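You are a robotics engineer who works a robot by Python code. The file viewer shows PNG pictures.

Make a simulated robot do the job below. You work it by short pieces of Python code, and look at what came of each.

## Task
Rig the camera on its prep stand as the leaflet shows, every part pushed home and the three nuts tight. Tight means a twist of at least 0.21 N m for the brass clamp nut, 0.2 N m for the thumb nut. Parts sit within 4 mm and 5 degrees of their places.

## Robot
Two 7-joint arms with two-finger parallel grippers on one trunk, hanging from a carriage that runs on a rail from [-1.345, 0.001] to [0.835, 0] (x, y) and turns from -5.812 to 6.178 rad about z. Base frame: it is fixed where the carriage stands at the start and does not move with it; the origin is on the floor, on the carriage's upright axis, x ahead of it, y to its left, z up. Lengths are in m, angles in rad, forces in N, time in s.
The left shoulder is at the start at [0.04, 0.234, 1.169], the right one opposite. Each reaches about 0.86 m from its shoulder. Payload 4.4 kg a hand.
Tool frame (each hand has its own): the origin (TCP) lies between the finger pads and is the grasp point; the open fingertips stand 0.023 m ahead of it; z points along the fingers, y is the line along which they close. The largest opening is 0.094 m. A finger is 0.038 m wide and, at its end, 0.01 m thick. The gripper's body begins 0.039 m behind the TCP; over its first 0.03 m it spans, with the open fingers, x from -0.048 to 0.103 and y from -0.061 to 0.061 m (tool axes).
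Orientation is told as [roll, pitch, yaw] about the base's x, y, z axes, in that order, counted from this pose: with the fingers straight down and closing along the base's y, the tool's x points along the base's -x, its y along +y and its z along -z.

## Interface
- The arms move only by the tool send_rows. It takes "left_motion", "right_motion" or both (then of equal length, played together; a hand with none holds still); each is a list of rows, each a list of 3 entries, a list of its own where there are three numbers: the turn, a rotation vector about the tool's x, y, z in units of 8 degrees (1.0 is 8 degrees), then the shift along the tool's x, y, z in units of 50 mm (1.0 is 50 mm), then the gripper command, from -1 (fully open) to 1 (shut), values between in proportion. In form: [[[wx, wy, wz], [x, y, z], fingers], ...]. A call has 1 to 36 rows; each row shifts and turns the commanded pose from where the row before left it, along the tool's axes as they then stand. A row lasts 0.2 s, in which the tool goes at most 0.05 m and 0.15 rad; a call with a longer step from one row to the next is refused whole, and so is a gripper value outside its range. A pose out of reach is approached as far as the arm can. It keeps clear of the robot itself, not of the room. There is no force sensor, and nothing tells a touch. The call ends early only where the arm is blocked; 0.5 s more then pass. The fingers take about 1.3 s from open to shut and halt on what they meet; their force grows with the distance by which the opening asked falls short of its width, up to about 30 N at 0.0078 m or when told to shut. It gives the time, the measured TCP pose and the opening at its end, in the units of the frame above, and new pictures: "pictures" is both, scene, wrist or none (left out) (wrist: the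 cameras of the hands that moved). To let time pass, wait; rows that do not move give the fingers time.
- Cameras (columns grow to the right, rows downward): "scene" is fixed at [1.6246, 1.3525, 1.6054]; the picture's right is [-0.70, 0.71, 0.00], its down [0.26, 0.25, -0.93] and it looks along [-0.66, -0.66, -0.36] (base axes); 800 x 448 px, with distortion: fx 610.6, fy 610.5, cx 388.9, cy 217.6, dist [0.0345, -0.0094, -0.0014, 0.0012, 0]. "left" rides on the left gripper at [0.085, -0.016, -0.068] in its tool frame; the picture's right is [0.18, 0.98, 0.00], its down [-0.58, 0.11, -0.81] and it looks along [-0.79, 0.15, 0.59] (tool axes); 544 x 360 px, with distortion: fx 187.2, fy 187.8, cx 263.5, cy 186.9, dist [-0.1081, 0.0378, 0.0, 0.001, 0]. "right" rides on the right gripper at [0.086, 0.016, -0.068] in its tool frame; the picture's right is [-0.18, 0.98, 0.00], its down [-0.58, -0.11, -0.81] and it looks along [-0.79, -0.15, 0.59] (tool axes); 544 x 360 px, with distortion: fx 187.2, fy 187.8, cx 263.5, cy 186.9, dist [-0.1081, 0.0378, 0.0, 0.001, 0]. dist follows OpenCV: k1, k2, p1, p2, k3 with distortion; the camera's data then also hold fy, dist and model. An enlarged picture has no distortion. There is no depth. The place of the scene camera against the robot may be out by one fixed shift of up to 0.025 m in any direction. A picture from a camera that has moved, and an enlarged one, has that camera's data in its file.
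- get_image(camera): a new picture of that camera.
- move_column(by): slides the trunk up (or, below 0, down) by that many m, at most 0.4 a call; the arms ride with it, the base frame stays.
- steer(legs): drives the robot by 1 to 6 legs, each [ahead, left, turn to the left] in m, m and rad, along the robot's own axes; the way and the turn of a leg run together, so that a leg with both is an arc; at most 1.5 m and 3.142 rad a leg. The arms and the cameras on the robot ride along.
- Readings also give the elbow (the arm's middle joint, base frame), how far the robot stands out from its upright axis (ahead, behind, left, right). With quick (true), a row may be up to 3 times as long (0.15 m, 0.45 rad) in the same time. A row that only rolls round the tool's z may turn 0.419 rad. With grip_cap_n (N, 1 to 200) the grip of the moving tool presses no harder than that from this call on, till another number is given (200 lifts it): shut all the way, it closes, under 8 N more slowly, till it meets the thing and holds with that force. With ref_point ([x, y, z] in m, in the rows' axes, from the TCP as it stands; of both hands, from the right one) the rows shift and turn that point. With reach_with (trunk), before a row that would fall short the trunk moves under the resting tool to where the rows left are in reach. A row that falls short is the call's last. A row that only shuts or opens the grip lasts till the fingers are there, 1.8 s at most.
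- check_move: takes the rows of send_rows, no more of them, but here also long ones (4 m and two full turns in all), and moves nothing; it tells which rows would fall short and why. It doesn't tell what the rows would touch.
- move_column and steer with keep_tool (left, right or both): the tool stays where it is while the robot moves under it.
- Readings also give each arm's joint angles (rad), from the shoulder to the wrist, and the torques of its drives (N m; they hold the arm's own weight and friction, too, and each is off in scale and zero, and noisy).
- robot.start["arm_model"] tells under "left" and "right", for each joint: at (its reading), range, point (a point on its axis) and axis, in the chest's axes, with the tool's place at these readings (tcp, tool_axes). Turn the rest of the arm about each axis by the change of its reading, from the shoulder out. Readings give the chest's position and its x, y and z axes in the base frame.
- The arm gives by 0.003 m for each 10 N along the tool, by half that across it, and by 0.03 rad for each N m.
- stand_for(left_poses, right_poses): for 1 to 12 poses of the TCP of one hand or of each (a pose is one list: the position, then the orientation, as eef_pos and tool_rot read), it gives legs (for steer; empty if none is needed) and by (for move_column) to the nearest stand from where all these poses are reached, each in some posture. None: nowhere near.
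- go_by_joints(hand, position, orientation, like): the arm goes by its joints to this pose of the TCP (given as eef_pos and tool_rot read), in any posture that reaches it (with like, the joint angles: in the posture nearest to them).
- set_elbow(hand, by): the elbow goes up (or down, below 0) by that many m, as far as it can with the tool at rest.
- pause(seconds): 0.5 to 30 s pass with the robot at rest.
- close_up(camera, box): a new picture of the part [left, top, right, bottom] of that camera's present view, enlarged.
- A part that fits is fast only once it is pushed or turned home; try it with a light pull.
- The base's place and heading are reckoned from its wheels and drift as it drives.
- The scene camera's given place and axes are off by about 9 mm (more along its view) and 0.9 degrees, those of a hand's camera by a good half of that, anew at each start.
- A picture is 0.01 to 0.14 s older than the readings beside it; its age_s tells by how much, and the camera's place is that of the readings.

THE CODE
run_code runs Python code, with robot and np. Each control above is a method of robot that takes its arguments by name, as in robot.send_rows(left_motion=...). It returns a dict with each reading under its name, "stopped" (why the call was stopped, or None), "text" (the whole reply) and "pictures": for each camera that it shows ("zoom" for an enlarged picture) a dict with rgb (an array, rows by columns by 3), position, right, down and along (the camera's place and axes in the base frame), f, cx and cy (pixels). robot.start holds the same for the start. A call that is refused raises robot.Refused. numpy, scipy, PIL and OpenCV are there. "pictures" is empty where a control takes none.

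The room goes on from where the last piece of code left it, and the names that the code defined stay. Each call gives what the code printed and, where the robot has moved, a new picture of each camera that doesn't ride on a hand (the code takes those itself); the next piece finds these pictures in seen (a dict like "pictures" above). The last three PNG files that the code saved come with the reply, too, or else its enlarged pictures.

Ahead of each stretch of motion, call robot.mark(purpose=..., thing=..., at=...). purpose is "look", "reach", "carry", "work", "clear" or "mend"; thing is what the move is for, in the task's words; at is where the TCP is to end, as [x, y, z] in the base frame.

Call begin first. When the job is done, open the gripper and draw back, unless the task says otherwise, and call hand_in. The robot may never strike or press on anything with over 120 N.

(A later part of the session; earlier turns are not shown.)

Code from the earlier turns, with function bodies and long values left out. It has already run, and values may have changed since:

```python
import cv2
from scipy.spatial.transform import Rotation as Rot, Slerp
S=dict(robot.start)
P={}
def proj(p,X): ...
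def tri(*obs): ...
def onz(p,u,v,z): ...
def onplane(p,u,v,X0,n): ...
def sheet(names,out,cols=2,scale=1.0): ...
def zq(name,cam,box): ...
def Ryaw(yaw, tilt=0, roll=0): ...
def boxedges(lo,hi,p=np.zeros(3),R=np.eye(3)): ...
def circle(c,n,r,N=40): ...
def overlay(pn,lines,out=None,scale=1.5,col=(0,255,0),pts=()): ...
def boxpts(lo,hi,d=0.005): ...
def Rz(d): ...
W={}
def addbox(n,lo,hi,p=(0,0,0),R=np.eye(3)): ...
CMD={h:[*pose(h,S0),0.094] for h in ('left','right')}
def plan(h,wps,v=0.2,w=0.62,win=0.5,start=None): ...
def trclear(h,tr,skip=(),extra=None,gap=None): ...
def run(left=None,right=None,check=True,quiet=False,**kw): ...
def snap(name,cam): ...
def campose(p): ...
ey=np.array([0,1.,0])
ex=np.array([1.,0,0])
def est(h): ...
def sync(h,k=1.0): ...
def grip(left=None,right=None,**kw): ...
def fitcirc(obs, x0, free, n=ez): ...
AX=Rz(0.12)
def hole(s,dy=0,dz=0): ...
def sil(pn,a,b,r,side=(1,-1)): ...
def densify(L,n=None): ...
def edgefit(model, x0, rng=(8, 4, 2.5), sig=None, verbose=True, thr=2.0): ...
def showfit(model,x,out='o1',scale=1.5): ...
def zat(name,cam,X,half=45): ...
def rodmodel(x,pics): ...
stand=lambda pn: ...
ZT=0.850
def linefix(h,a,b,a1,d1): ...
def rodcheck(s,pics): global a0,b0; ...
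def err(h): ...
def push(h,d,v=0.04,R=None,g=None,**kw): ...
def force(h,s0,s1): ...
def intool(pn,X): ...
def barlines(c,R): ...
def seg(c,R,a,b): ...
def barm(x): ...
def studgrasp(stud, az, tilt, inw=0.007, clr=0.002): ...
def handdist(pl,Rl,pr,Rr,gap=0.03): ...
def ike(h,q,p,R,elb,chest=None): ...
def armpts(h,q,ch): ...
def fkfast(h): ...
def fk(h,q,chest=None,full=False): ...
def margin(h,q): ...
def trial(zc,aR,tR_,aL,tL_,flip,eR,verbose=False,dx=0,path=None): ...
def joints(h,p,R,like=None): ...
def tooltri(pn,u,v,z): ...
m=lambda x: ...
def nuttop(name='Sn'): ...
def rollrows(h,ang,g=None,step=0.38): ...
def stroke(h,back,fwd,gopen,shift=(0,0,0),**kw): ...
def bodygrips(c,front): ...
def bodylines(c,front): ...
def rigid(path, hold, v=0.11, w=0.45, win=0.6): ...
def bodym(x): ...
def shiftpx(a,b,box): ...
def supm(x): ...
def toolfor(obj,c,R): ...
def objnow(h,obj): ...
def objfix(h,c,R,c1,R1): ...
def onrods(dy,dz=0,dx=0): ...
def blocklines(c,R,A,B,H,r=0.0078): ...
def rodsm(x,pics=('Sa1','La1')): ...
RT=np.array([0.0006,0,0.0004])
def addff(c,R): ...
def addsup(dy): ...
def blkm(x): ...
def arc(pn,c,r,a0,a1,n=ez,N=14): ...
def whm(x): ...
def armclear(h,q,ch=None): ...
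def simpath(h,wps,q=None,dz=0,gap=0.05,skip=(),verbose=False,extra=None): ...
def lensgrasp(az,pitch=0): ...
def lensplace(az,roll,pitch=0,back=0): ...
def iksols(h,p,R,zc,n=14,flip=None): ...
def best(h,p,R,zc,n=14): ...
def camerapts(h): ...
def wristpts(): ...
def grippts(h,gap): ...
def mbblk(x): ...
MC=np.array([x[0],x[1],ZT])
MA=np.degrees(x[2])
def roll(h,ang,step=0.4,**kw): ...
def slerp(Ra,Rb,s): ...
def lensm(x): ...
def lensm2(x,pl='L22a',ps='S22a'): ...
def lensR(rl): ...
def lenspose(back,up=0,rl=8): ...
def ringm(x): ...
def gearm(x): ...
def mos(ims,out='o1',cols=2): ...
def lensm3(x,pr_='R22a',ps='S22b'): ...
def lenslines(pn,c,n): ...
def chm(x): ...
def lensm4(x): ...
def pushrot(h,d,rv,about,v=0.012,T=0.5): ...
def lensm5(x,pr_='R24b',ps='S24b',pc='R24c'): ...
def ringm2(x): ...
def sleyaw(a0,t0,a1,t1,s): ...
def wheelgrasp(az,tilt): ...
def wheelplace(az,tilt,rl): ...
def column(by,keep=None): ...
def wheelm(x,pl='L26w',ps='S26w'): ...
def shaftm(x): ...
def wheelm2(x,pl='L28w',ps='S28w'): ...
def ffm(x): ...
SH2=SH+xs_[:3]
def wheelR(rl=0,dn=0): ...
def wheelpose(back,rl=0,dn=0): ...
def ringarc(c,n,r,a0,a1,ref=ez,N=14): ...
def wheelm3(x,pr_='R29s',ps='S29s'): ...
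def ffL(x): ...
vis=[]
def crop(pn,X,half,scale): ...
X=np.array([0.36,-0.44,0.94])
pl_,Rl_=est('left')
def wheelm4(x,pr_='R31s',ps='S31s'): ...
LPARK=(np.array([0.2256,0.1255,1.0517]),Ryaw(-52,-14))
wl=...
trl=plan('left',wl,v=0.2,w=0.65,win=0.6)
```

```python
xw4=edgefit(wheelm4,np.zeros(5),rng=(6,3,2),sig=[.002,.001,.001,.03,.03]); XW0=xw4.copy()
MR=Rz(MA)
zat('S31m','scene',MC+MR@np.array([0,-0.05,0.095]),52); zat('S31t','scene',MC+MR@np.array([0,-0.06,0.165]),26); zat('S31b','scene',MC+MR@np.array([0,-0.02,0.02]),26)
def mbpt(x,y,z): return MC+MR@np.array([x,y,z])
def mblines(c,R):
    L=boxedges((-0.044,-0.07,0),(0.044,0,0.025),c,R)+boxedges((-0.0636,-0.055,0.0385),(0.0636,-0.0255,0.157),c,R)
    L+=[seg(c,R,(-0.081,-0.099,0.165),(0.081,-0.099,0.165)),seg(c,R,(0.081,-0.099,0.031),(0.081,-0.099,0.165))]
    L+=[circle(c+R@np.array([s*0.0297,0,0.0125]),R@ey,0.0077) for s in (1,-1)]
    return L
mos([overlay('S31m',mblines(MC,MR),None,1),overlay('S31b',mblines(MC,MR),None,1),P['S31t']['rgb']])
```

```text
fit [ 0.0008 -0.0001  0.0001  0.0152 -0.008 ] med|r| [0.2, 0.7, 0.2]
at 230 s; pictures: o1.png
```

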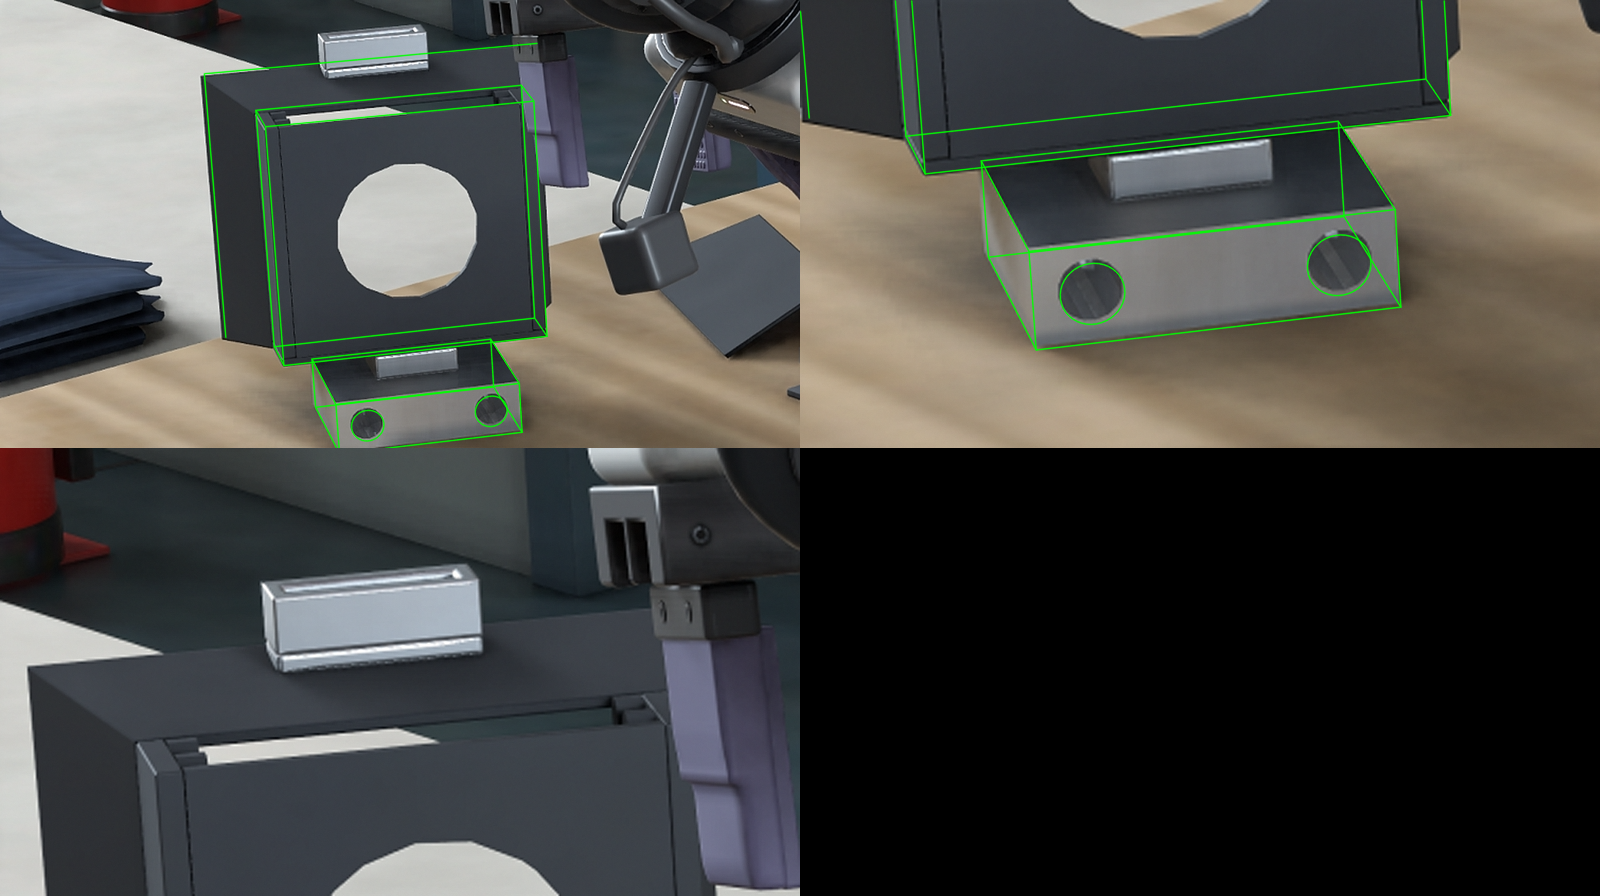

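```python
a_=onplane('S31t',376,138,MC,MR@ex); print(MR.T@(a_-MC))
shoe=mbpt(0,-0.078,0.175)
RMB=Ryaw(MA-180+360)
trr=plan('right',[dict(p=(0.46,-0.25,1.11),R=sleyaw(248,-14,360+MA,0,0.5)),dict(p=shoe+[0,0,0.075],R=RMB,g=0.04)],v=0.18,win=0.6)
print(len(trr),trclear('right',trr)); print(simpath('right',[(p,R) for p,R,g in trr[::3]]+[trr[-1][:2]]))
n=max(len(trl),len(trr)); A=trl+[trl[-1]]*(n-len(trl)); B=trr+[trr[-1]]*(n-len(trr))
print(min(handdist(a[0],a[1],b[0],b[1],0.06) for a,b in zip(A,B)))
robot.mark(purpose='reach',thing='matte box',at=shoe.tolist())
run(left=trl,right=trr)
snap('R32','right'); snap('L32','left')
```

```text
[ 0.     -0.0859  0.1797]
16 [(47.0, 'mb', 15, [-0.019, 0.02, 0.023]), (120.1, 'lensA', 0, [-0.019, 0.034, 0.023]), (124.0, 'lensB', 0, [-0.019, 0.034, 0.023]), (126.7, 'wheel', 0, [-0.019, 0.034, 0.023])]
(array([ 0.8158,  1.4724, -1.3484,  2.0314,  1.2515, -1.1351, -2.0614]), {'err': 0.0, 'lim': 0.48, 'j6': 1.14, 'arm': (0.142, 'mb'), 'trav': 4.1})
0.07245960896589221
t 234.9 rows 21
left p [0.2238 0.1246 1.05  ] err mm [-1.8 -0.9 -1.7] rot mrad [-0.8  8.  -2.1] gap 0.0698 
   q [0.759, 0.796, -1.756, 2.45, 0.445, -1.388, 0.829] tq [7.96, 4.85, 3.27, 6.37, -0.11, 0.23, 0.24] elb [0.2292, 0.4829, 1.2361]
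right p [ 0.3445 -0.4595  1.0989] err mm [-2.4 -0.3 -1.1] rot mrad [ 3.1 -2.7  0.8] gap 0.0409 
   q [0.759, 1.478, -1.293, 2.039, 1.248, -1.133, -2.063] tq [10.39, 11.98, 6.82, 0.71, 0.0, 0.07, 0.05] elb [0.0923, -0.6012, 1.4078]
at 235 s; pictures: scene, R32.png, L32.png
```

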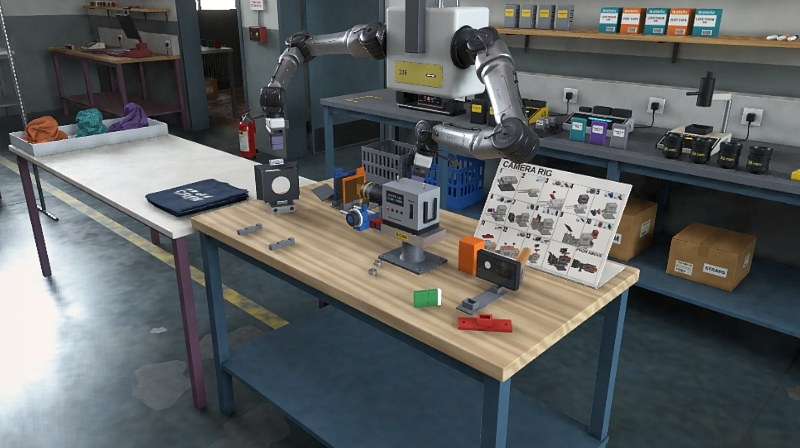

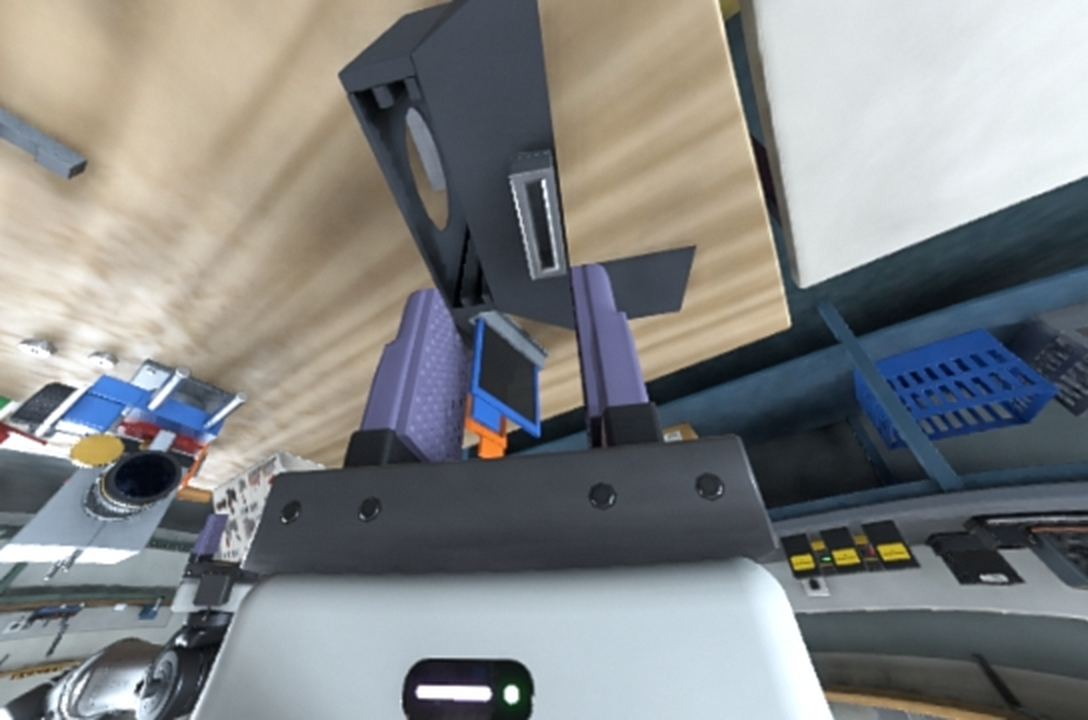

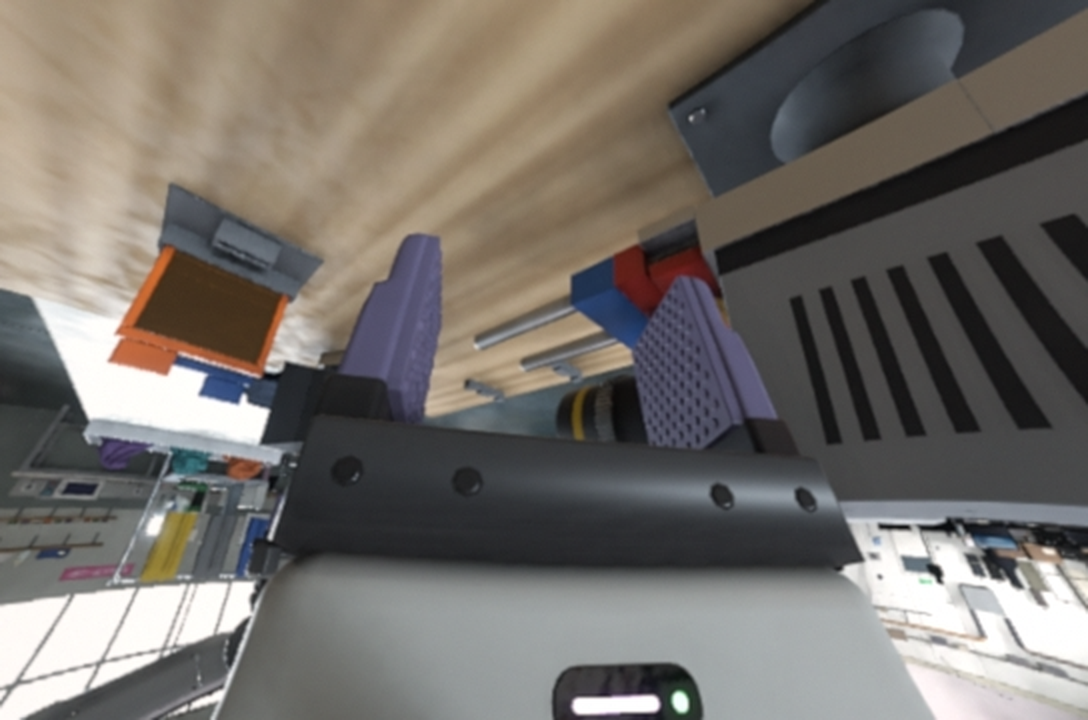

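```python
zq('R32a','right',[225,62,325,148]); zq('R32b','right',[160,15,240,68]); zq('R32c','right',[200,125,280,178]); zq('R32d','right',[160,0,330,170]); zq('R32e','right',[215,145,335,235]); zq('R32f','right',[285,110,365,170])
zat('S32m','scene',MC+MR@np.array([0,-0.05,0.095]),55); zat('S32t','scene',MC+MR@np.array([0,-0.06,0.165]),26)
sheet(['R32a','R32b','R32c','R32d'],'o1',scale=1.6); sheet(['R32e','R32f'],'o2',scale=1.6)
for n in ['R32a','R32b','R32c','R32d','R32e','R32f']: print(n,P[n]['rgb'].shape)
```

```text
R32a (358, 544, 3)
R32b (358, 544, 3)
R32c (358, 544, 3)
R32d (358, 544, 3)
R32e (358, 544, 3)
R32f (358, 544, 3)
at 235 s; pictures: o1.png, o2.png
```

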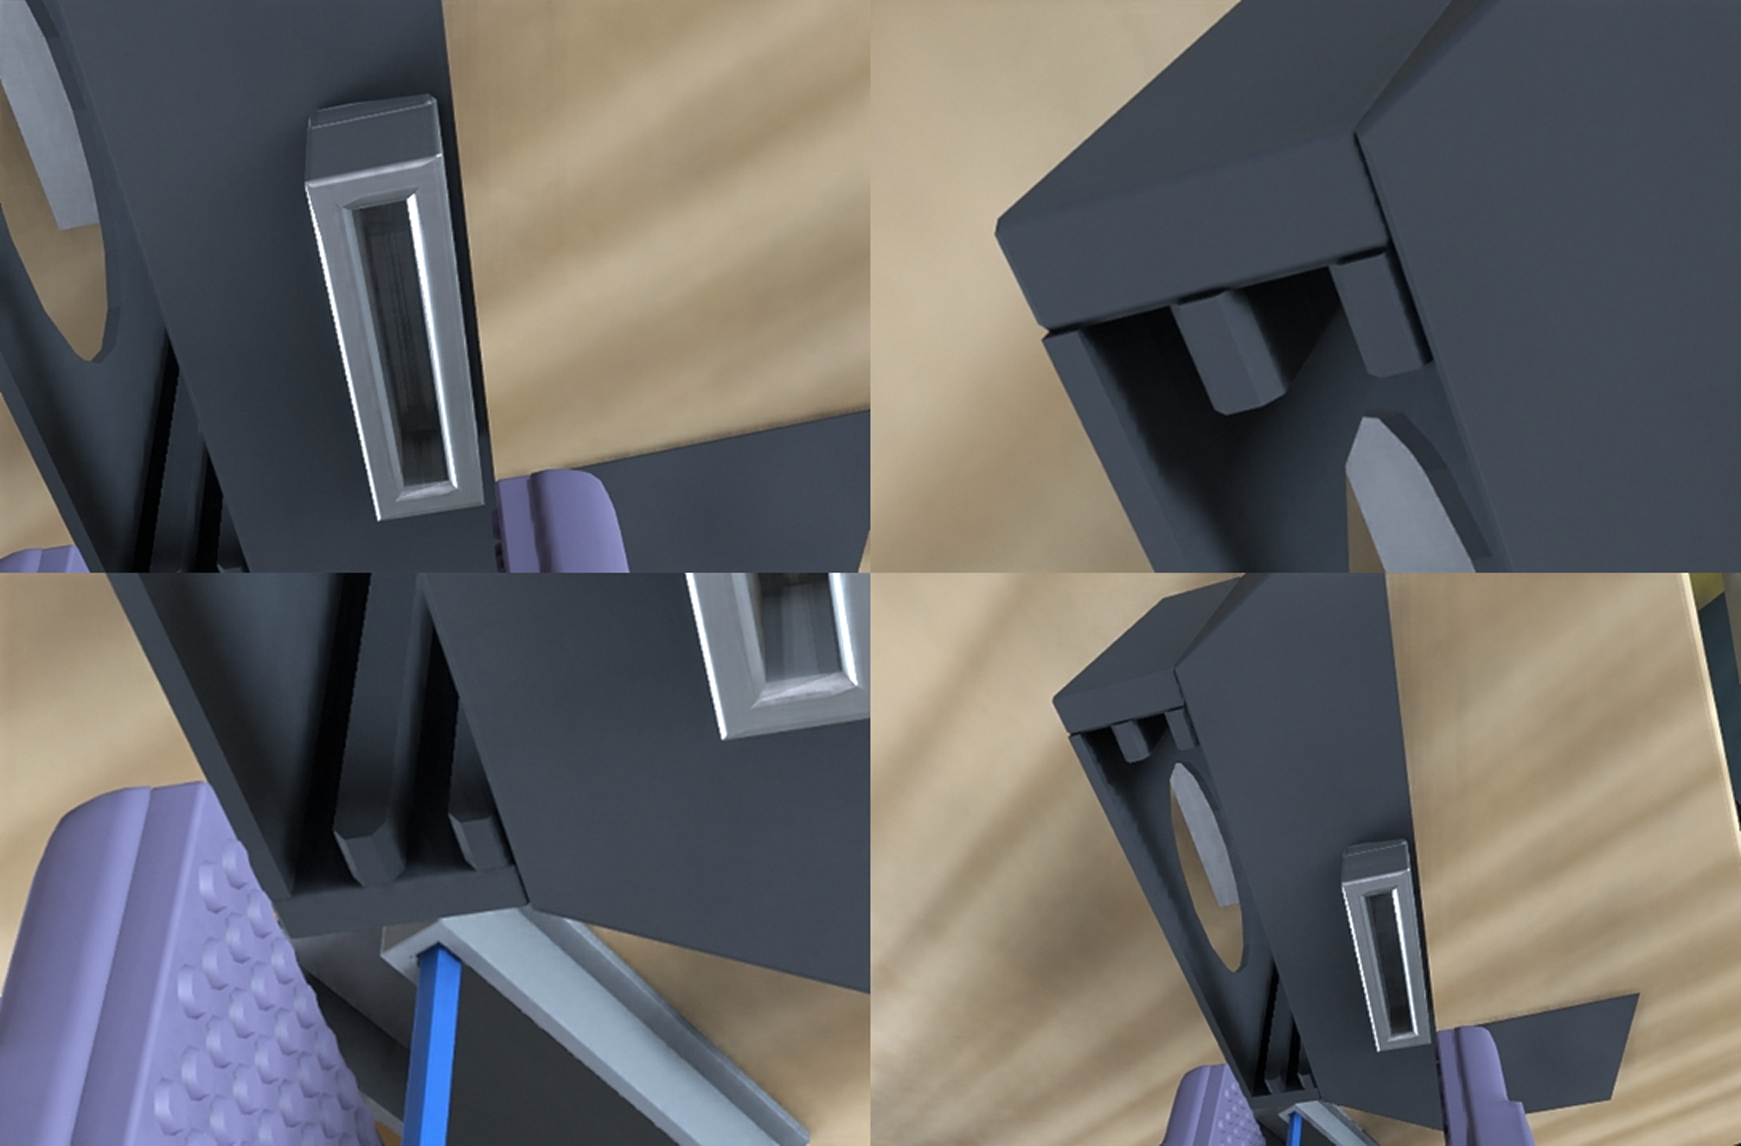

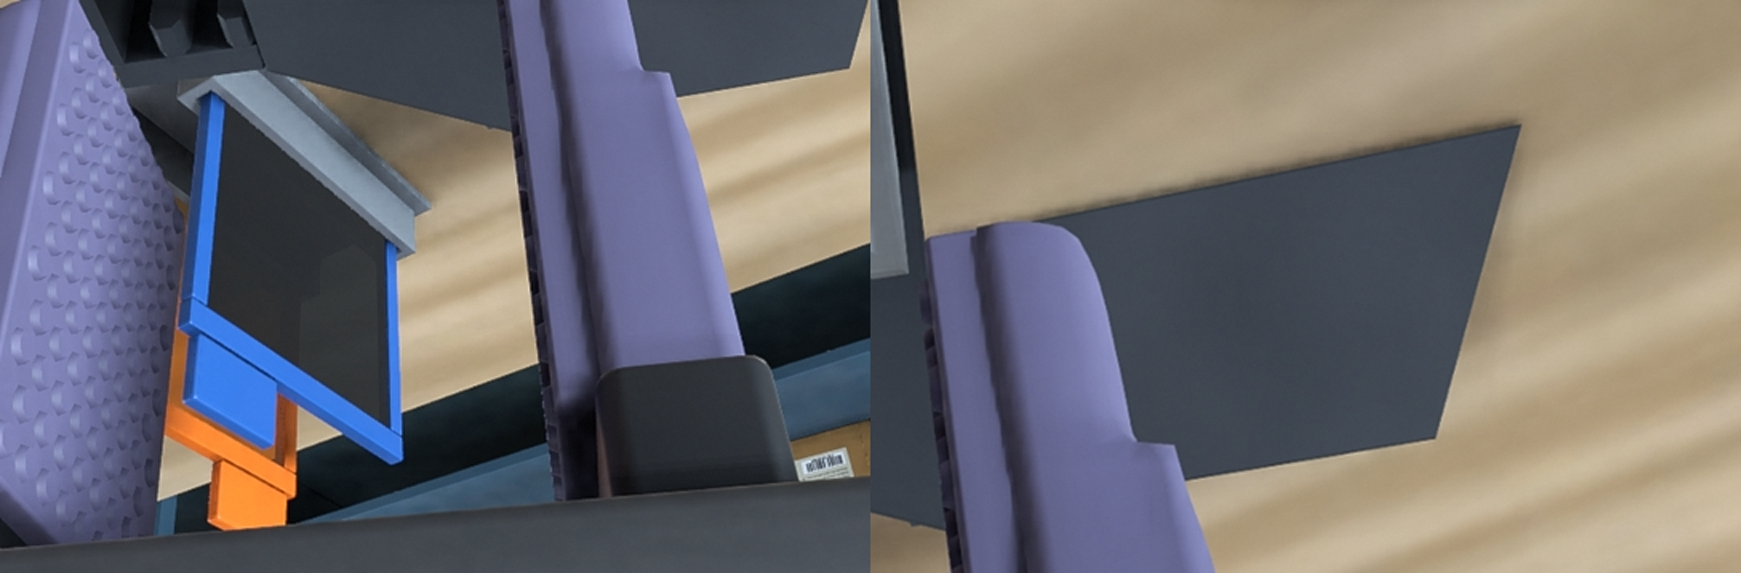

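```python
def mb(X): return np.round(MR.T@(np.array(X)-MC),4)
t=lambda u,v,i=0,j=0,s=1.6:((u-i*544*s+0.5)/s-0.5,(v-j*358*s+0.5)/s-0.5)
X,e=tri(('R32a',*t(306,184)),('S31t',273,148)); print('shoe +x rear',mb(X),e); zs=X[2]
X,e=tri(('R32a',*t(378,520)),('S31t',479,128)); print('shoe -x rear',mb(X),e)
for n,q in dict(nf=(441,156),ff=(484,505),s1=(343,207),s2=(414,192),s3=(398,502),s4=(457,492)).items(): print(n,mb(onz('R32a',*t(*q),zs)))
X,e=tri(('R32b',*t(997,232,1)),('S31t',158,325)); print('frame',mb(X),e); zf=X[2]
for n,q in dict(of=(1357,132),ir=(1045,328),if_=(1388,245),bp0=(1043,340),bp1=(1083,331),d0=(1172,305),d1=(1235,290),d2=(1215,408),d3=(1285,393),g0=(1332,265),g1=(1385,255),g2=(1370,372)).items(): print(n,mb(onz('R32b',*t(*q,1),zf)))
for n,q in dict(of=(528,905),if_=(515,866),bp1=(292,895),d0=(355,884),d1=(402,876),d2=(335,830),d3=(388,818),g0=(470,868),g2=(450,815)).items(): print('far',n,mb(onz('R32c',*t(*q,0,1),zf)))
```

```text
shoe +x rear [ 0.0257 -0.0813  0.1806] [0.26 0.26]
shoe -x rear [-0.0238 -0.0816  0.1807] [0.56 0.56]
nf [ 0.0263 -0.097   0.1806]
ff [-0.0232 -0.0974  0.1806]
s1 [ 0.0227 -0.0851  0.1806]
s2 [ 0.0229 -0.0935  0.1806]
s3 [-0.0204 -0.0851  0.1806]
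s4 [-0.0202 -0.0937  0.1806]
frame [ 0.0637 -0.0243  0.156 ] [0.22 0.22]
of [ 0.0644 -0.0528  0.156 ]
ir [ 0.0581 -0.0245  0.156 ]
if_ [ 0.0582 -0.0523  0.156 ]
bp0 [ 0.0575 -0.0239  0.156 ]
bp1 [ 0.0574 -0.0273  0.156 ]
d0 [ 0.0577 -0.0348  0.156 ]
d1 [ 0.0577 -0.0399  0.156 ]
d2 [ 0.0512 -0.0347  0.156 ]
d3 [ 0.0511 -0.0405  0.156 ]
g0 [ 0.0578 -0.0477  0.156 ]
g1 [ 0.0577 -0.0518  0.156 ]
g2 [ 0.0512 -0.0476  0.156 ]
far of [-0.0623 -0.0535  0.156 ]
far if_ [-0.0563 -0.0535  0.156 ]
far bp1 [-0.0561 -0.0279  0.156 ]
far d0 [-0.0558 -0.0353  0.156 ]
far d1 [-0.0556 -0.0408  0.156 ]
far d2 [-0.0478 -0.0356  0.156 ]
far d3 [-0.0472 -0.0418  0.156 ]
far g0 [-0.0558 -0.0485  0.156 ]
far g2 [-0.048  -0.0484  0.156 ]
at 235 s; pictures: none, as the robot has not moved
```

```python
MP=dict(fw=0.0635,yr=-0.0245,yf=-0.053,zt=0.156,zb=0.0385,iw=0.057,yb=-0.0277,sw=0.0248,s0=-0.0815,s1=-0.0972,zs=0.1806,bd=0.07,hy=-0.099,hz=0.165,hw=0.081,hb=0.031,hr=0.0078,hx=0.0297,hh=0.0125)
MK=list(MP.keys())
def mbfull(x):
    c=np.array([x[0],x[1],ZT]); R=Rz(x[2]*100); m=dict(zip(MK,x[3:])); g=lambda pn,a,b:(pn,seg(c,R,a,b)); o=[]
    fw,yr,yf,zt,zb,iw,yb,sw,s0,s1,zs,bd,hy,hz,hw,hb,hr,hx,hh=x[3:]
    o+=[g('R32a',(sw-.002,s0,zs-.0003),(-sw+.002,s0,zs-.0003)),g('R32a',(sw-.002,s1,zs-.0003),(-sw+.002,s1,zs-.0003)),g('R32a',(-sw,s0-.002,zs-.0003),(-sw,s1+.002,zs-.0003)),g('R32a',(sw,s0-.002,zs-.0003),(sw,s1+.002,zs-.0003))]
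    o+=[g('R32a',(0.04,hy,hz),(-0.015,hy,hz))]
    o+=[g('R32d',(0.055,yr,zt),(-0.03,yr,zt)),g('R32d',(fw,yr,zt-.005),(fw,yr,zb+.005)),g('R32d',(fw,yr-.003,zb),(fw,yf+.003,zb))]
    o+=[g('R32b',(iw,yr-.003,zt),(iw,yr-.01,zt)),g('R32b',(0.054,yb,zt),(0.044,yb,zt)),g('R32c',(-0.02,yr,zt),(-0.035,yr,zt))]
    o+=[g('S32t',(sw-.002,s1,zs),(-sw+.002,s1,zs)),g('S32t',(-sw,s0,zs-.002),(-sw,s0,zs-.012)),g('S32t',(sw,s1,zs-.002),(sw,s1,zs-.012)),g('S32t',(0.045,yr,zt),(-0.01,yr,zt))]
    o+=[g('S32m',(hw,hy,hb+.005),(hw,hy,hz-.005)),g('S32m',(hw-.005,hy,hz),(0.04,hy,hz)),g('S32m',(-0.04,hy,hz),(-hw+.005,hy,hz)),g('S32m',(-fw,yr,zb+.005),(-fw,yr,0.05))]
    o+=[g('S31b',(-0.04,0,0),(0.04,0,0)),g('S31b',(-0.04,0,0.025),(0.04,0,0.025)),g('S31b',(-0.044,0,0.002),(-0.044,0,0.023)),g('S31b',(0.044,0,0.002),(0.044,0,0.023)),g('S31b',(0.044,-0.005,0),(0.044,-bd+.005,0)),g('S31b',(0.044,-bd,0.002),(0.044,-bd,0.023)),g('S31b',(-0.06,yr,zb),(-0.035,yr,zb)),g('S31b',(0.06,yr,zb),(0.047,yr,zb)),g('S31b',(fw,yr-.003,zb),(fw,yf+.003,zb))]
    o+=[('S31b',circle(c+R@np.array([s*hx,0,hh]),R@ey,hr)) for s in (1,-1)]
    return o
x0=np.r_[MC[0]+0.0007,MC[1],MA/100,list(MP.values())]
xm=edgefit(mbfull,x0,rng=(5,3,2),sig=[.002,.002,.01]+[0.0005]*len(MK)); showfit(mbfull,xm,'o1',1.0)
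print(xm[:3],{k:round(float(v),4) for k,v in zip(MK,xm[3:])})
```

```text
fit [ 0.3801 -0.3913 -0.2559  0.0643 -0.0221 -0.053   0.157   0.0384  0.0578 -0.0265  0.0246 -0.0788 -0.095   0.1802  0.0701 -0.0967  0.1644  0.0821
  0.031   0.0077  0.0301  0.0128] med|r| [0.2, 0.2, 0.2, 0.2, 0.3, 0.2, 0.5, 0.7, 0.0, 0.2, 0.0, 0.1, 0.2, 1.2, 0.2, 0.2, 0.2, 0.1, 1.3, 0.3, 0.2, 0.6, 0.3, 0.5, 0.3, 0.5, 0.2, 0.5, 0.2, 0.1]
[ 0.3801 -0.3913 -0.2559] {'fw': 0.0643, 'yr': -0.0221, 'yf': -0.053, 'zt': 0.157, 'zb': 0.0384, 'iw': 0.0578, 'yb': -0.0265, 'sw': 0.0246, 's0': -0.0788, 's1': -0.095, 'zs': 0.1802, 'bd': 0.0701, 'hy': -0.0967, 'hz': 0.1644, 'hw': 0.0821, 'hb': 0.031, 'hr': 0.0077, 'hx': 0.0301, 'hh': 0.0128}
at 235 s; pictures: o1.png
```

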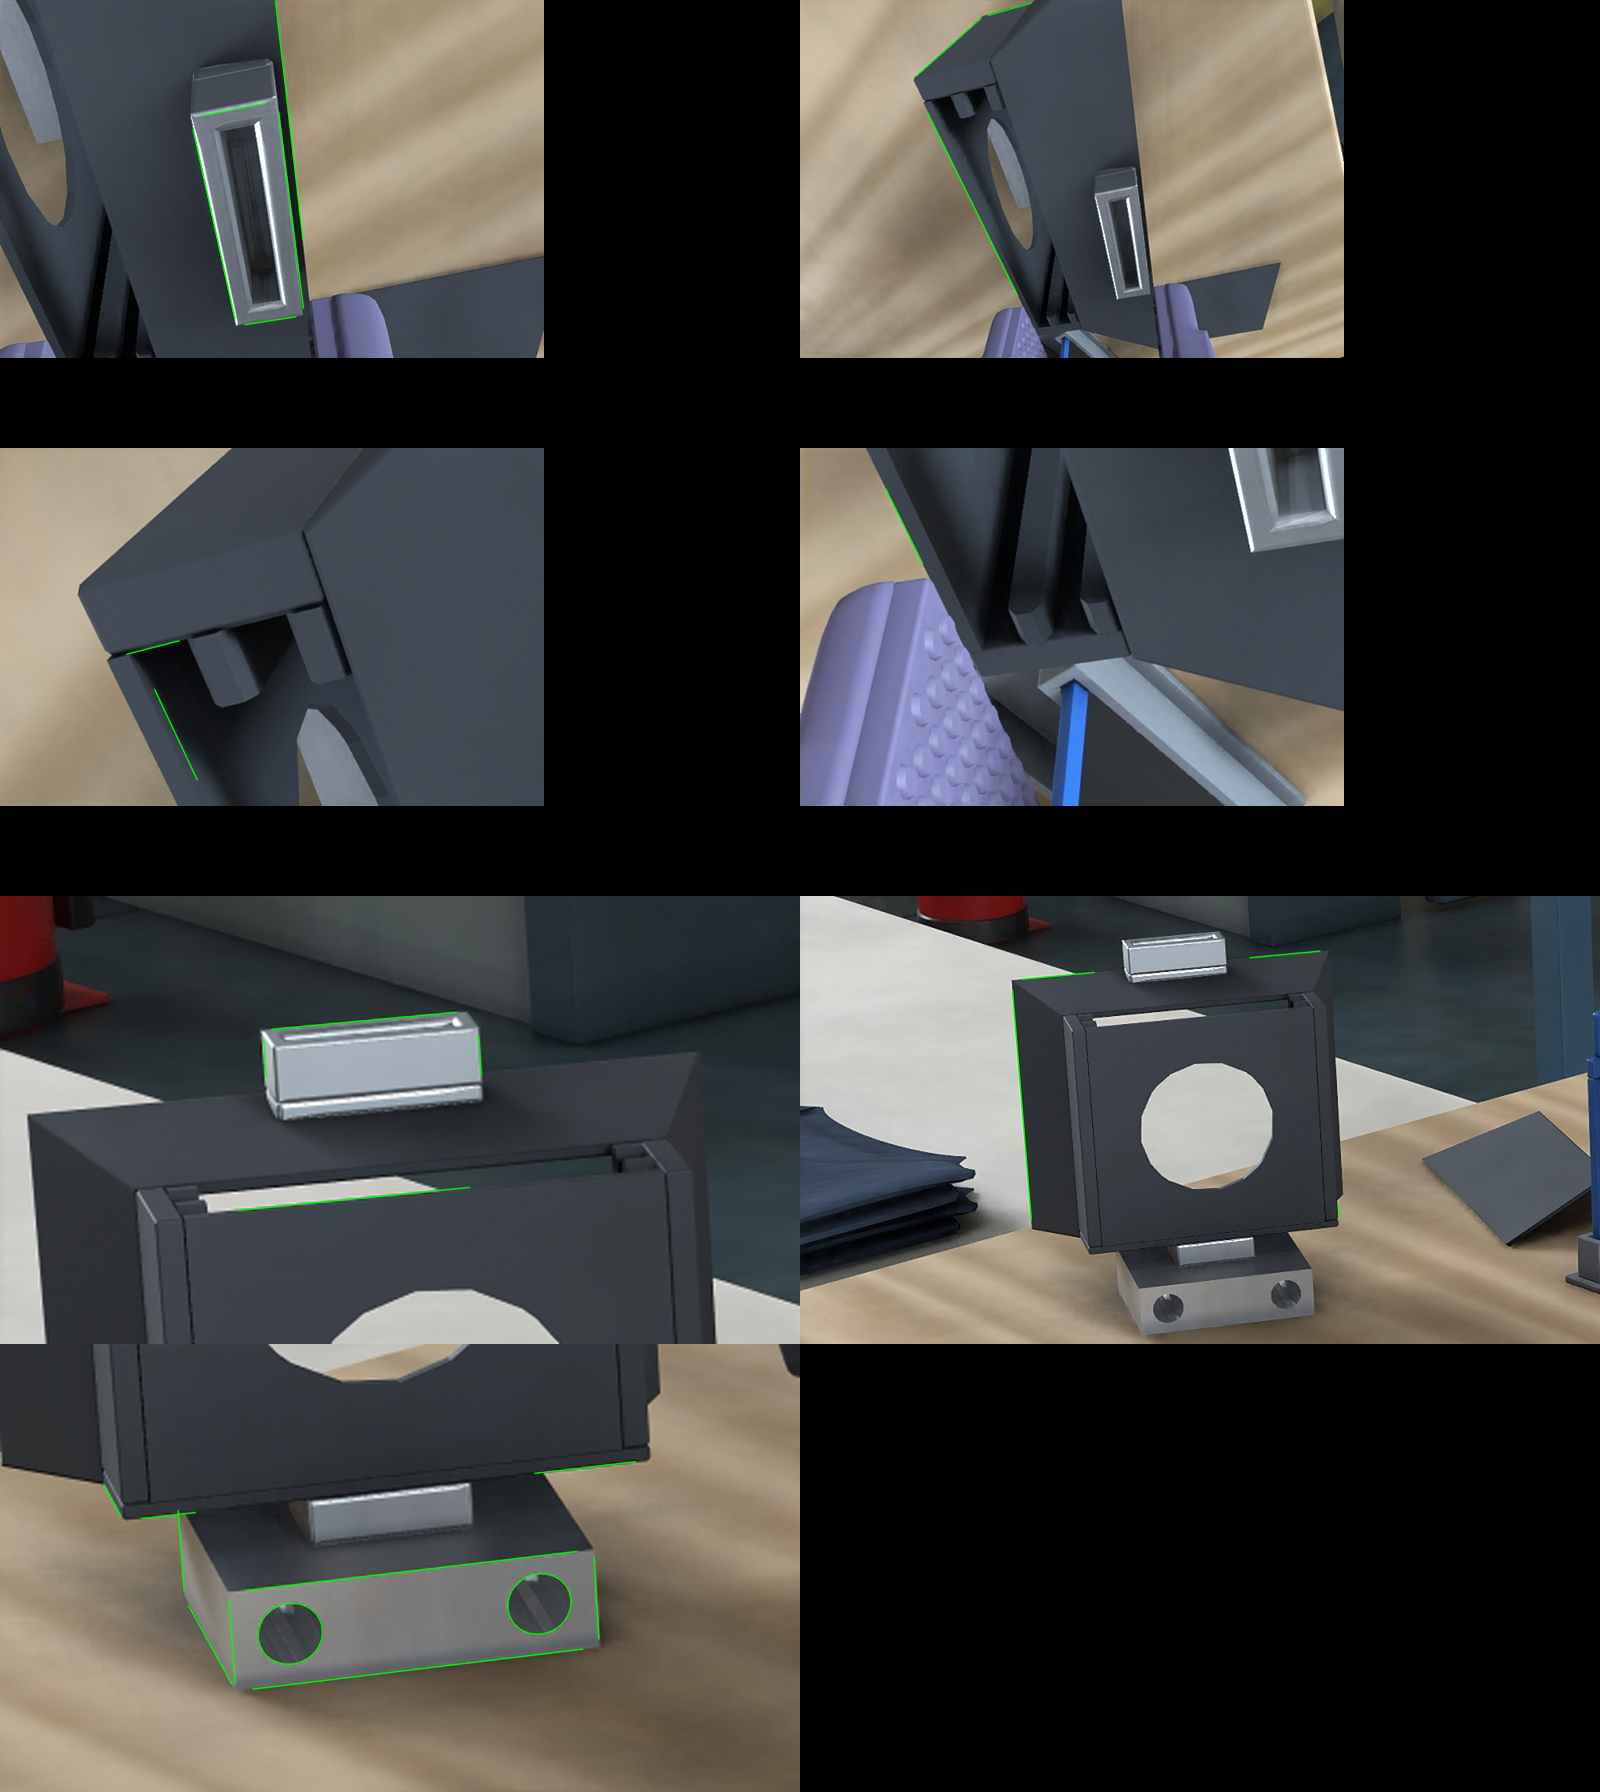

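```python
MC=np.array([xm[0],xm[1],ZT]); MA=xm[2]*100; MR=Rz(MA); MP.update({k:float(v) for k,v in zip(MK,xm[3:])})
RMB=Ryaw(MA+180); pgm=mbpt(0,-0.0238,0.154)
sync('right')
robot.mark(purpose='reach',thing='matte box',at=pgm.tolist())
run(right=plan('right',[dict(p=pgm+[0,0,0.06],R=RMB,g=0.018,v=0.1),dict(p=pgm+[0,0,0.031],g=0.014,v=0.06)],win=0.4))
zat('R33a','right',mbpt(0.01,-0.03,0.16),90); zat('S33t','scene',mbpt(0,-0.06,0.165),26)
tp,tR_=est('right'); print(mb(tp),Rot.from_matrix(tR_@RMB.T).as_rotvec())
c,R=MC,MR; m=MP
Ls=[seg(c,R,(0.057,m['yr'],m['zt']),(-0.057,m['yr'],m['zt'])),seg(c,R,(0.057,-0.0255,m['zt']),(-0.057,-0.0255,m['zt'])),seg(c,R,(0.057,-0.0506,m['zt']),(-0.057,-0.0506,m['zt']))]+boxedges((-m['sw'],m['s1'],0.165),(m['sw'],m['s0'],m['zs']),c,R)
mos([overlay('R33a',Ls,None,1.6),overlay('S33t',Ls,None,1)])
```

```text
sync right [-1.5  0.7 -0.6] [ 3.2 -2.4  2.4]
t 237.1 rows 8
right p [ 0.3707 -0.4121  1.0341] err mm [ 0.9  0.7 -0.9] rot mrad [-6.7 -2.3 -5.9] gap 0.0146 
   q [0.759, 1.276, -1.381, 1.93, 1.112, -1.115, -1.948] tq [12.42, 11.86, 7.07, 1.29, 0.05, 0.07, 0.02] elb [0.1395, -0.5824, 1.3514]
[ 0.0005 -0.0231  0.1844] [-0.006  -0.0024 -0.0049]
at 237 s; pictures: scene, o1.png
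```

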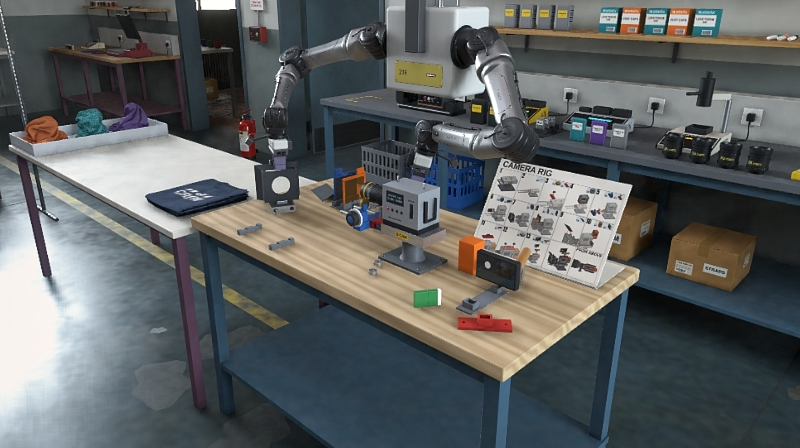

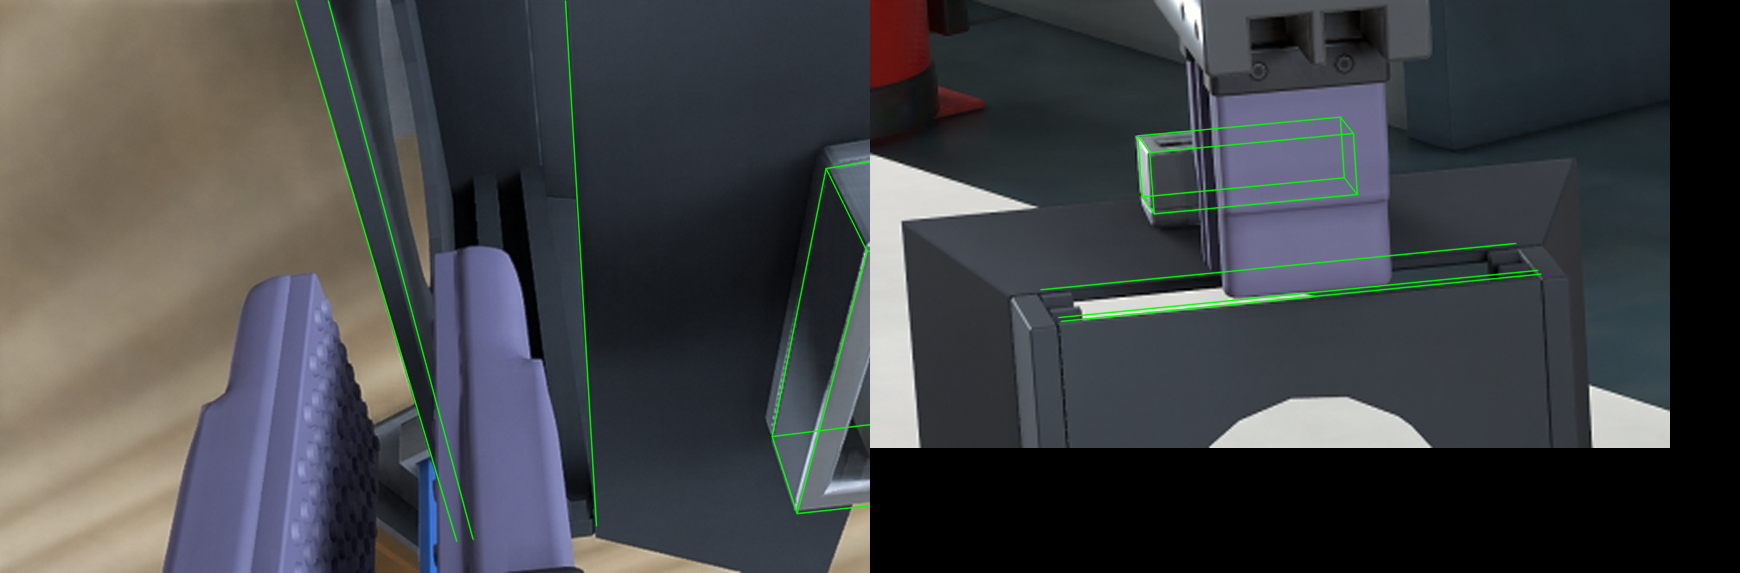

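```python
sync('right',0.7)
run(right=plan('right',[dict(p=pgm+[0,0,0.0005],R=RMB,v=0.05)],win=0.3))
tp,tR_=est('right'); print(mb(tp),Rot.from_matrix(tR_@RMB.T).as_rotvec(),err('right'))
s0=dict(S)
if np.abs(err('right')).max()<1.6:
    grip(right=0.0)
    tp,tR_=est('right'); print(mb(tp),Rot.from_matrix(tR_@RMB.T).as_rotvec())
zat('R34a','right',mbpt(0.03,-0.03,0.12),130); zat('S34b','scene',mbpt(0,-0.02,0.02),26); zat('S34m','scene',mbpt(0,-0.05,0.095),55)
def mblines(c,R):
    m=MP; L=boxedges((-0.044,-0.07,0),(0.044,0,0.025),c,R)+boxedges((-m['fw'],m['yf'],m['zb']),(m['fw'],m['yr'],m['zt']),c,R)
    L+=[seg(c,R,(-m['hw'],m['hy'],m['hz']),(m['hw'],m['hy'],m['hz'])),seg(c,R,(m['hw'],m['hy'],m['hb']),(m['hw'],m['hy'],m['hz']))]
    L+=[circle(c+R@np.array([s*0.03,0,0.0128]),R@ey,0.0077) for s in (1,-1)]
    return L
mos([overlay('R34a',mblines(MC,MR)[12:24],None,1.3),overlay('S34b',mblines(MC,MR),None,1),overlay('S34m',mblines(MC,MR),None,1)])
```

```text
sync right [ 0.8  0.4 -0.6] [-6.  -2.4 -4.9]
t 238.6 rows 5
right p [ 0.3702 -0.4137  1.0038] err mm [ 0.4 -0.9 -0.7] rot mrad [-1.   4.9 -4.9] gap 0.0146 
   q [0.721, 1.232, -1.396, 1.859, 1.093, -1.065, -1.963] tq [13.55, 11.32, 6.52, 1.55, 0.09, 0.02, 0.06] elb [0.1466, -0.5749, 1.3362]
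[ 0.0008 -0.0238  0.1542] [-0.      0.005  -0.0053] [ 0.7467 -0.3929 -0.2762]
grip t 239.3 None 0.0698 0.003
[ 0.0016 -0.0225  0.1546] [ 0.0013  0.005  -0.0055]
at 239 s; pictures: scene, o1.png
```

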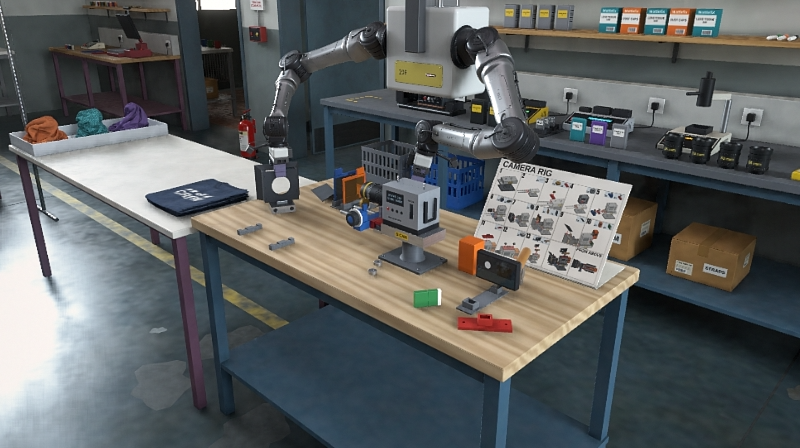

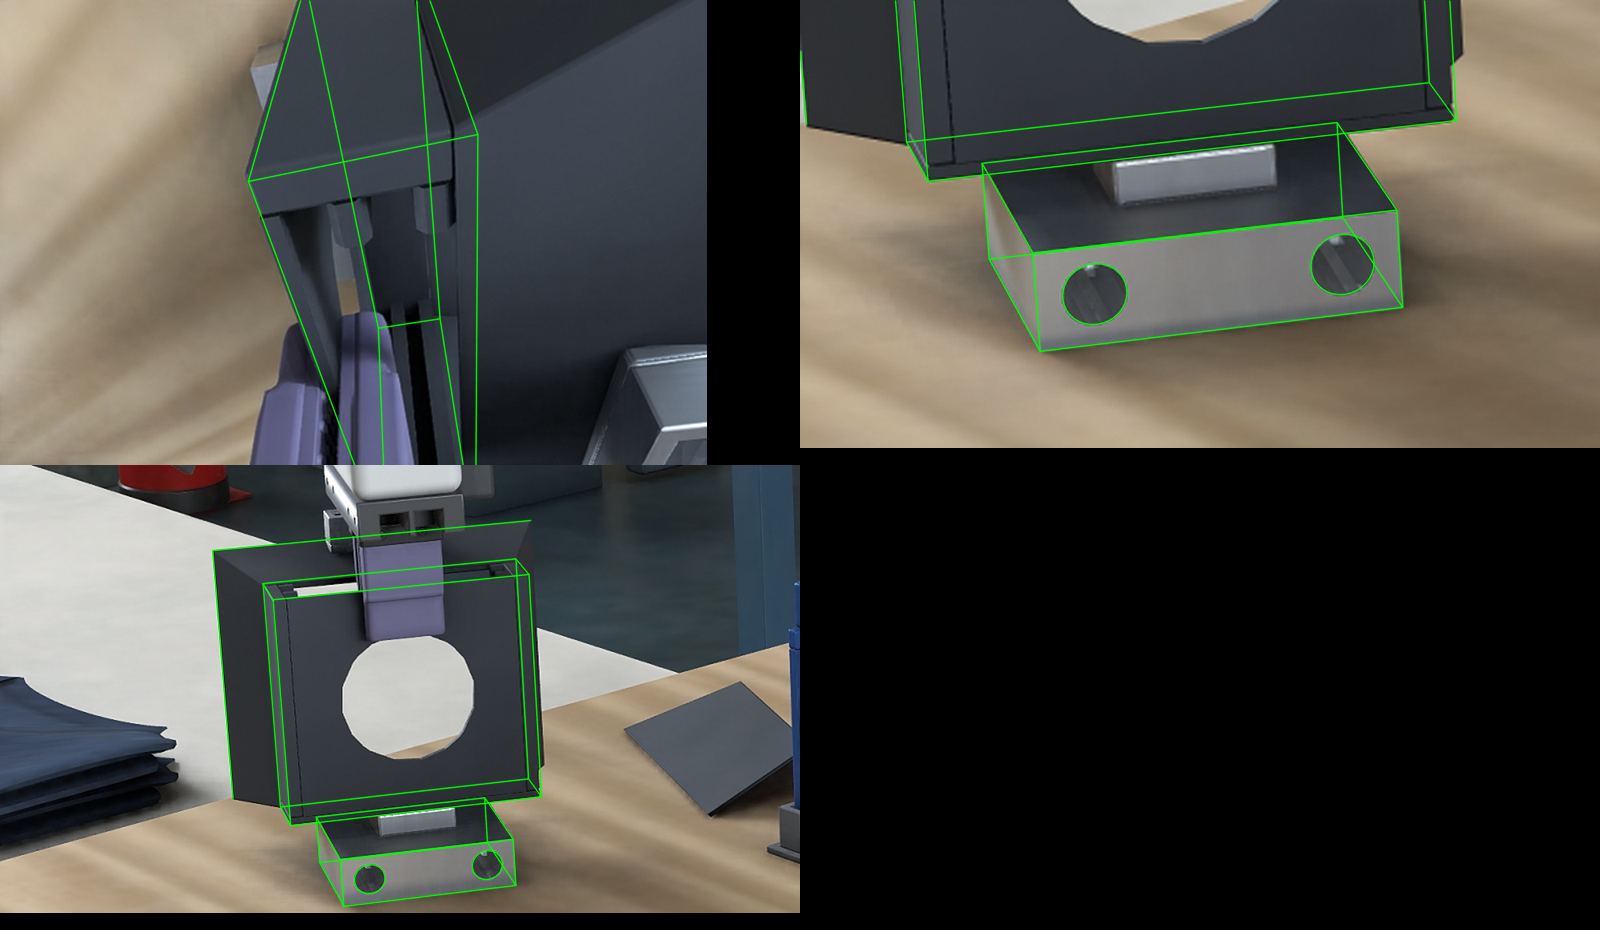

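```python
tp,tR_=est('right')
MOBJ=(tR_.T@(MC+[0,0,0.0128]-tp)+[0,0.0005,0],tR_.T@MR); print(MOBJ[0])
W.pop('mb',None)
def mbpose(dy,dz=0,dx=0): return toolfor(MOBJ,onrods(dy,dz,dx)+RT*min(1,-dy/0.2),AX)
MBP=np.vstack([boxpts((-0.044,-0.07,-0.0128),(0.044,0,0.0122),0.008),boxpts((-0.082,-0.097,0.018),(0.082,-0.05,0.152),0.012),boxpts((-0.064,-0.05,0.025),(0.064,-0.022,0.144),0.012)])@MOBJ[1].T+MOBJ[0]
p1,R1=mbpose(-0.212)
trr=plan('right',[dict(p=pgm+[0,0,0.04],v=0.1),dict(p=(0.368,-0.32,1.095),R=slerp(RMB,R1,0.35)),dict(p=p1+[0,-0.04,0.002],R=R1),dict(p=p1,v=0.06)],v=0.16,win=0.6)
print(len(trr),trclear('right',trr,extra=MBP,gap=0.004)); print(simpath('right',[(p,R) for p,R,g in trr[::3]]+[trr[-1][:2],mbpose(-0.089)]))
robot.mark(purpose='carry',thing='matte box',at=mbpose(-0.089)[0].tolist())
run(right=trr)
c_,R_=objnow('right',MOBJ); print((c_-onrods(-0.2)-RT)*1000,Rot.from_matrix(R_@AX.T).as_rotvec())
zat('S35b','scene',c_+[0,0,0.005],24); zat('S35m','scene',c_+[0,-0.03,0.08],62); zat('L35b','left',c_+[0,-0.01,0.005],45); zat('R35a','right',c_+[0.03,0,0.08],110); snap('L35','left')
o=c_-R_@np.array([0,0,0.0128])
mos([overlay('S35b',mblines(o,R_),None,1),overlay('S35m',mblines(o,R_),None,1),overlay('L35b',mblines(o,R_),None,1.45),overlay('R35a',mblines(o,R_)[:24],None,1.45)])
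```

```text
[-0.001  -0.0221  0.1417]
18 [(3.7, 'table', 0, [-0.045, 0.048, 0.155]), (12.0, 'rodA', 17, [-0.037, -0.022, 0.148]), (12.0, 'rodB', 17, [0.027, -0.022, 0.148]), (52.1, 'filters', 8, [-0.083, 0.075, 0.102])]
(array([ 0.9994,  0.2235, -1.5478,  1.8495,  1.0113, -1.6202, -1.5326]), {'err': 0.0, 'lim': 0.34, 'j6': 1.07, 'arm': (0.148, 'lensB'), 'trav': 3.4})
t 243.3 rows 18
right p [ 0.3688 -0.0848  1.0851] err mm [ 0.6 -1.1 -1.2] rot mrad [ 6.   0.9 -2.2] gap 0.003 
   q [0.922, 0.56, -1.449, 2.07, 0.988, -1.616, -1.676] tq [19.45, 0.63, 7.73, 4.0, -0.07, -0.13, 0.08] elb [0.3047, -0.408, 1.2487]
[  0.6437 -12.2803  -0.0428] [ 0.0061  0.0004 -0.002 ]
at 243 s; pictures: scene, L35.png, o1.png
```

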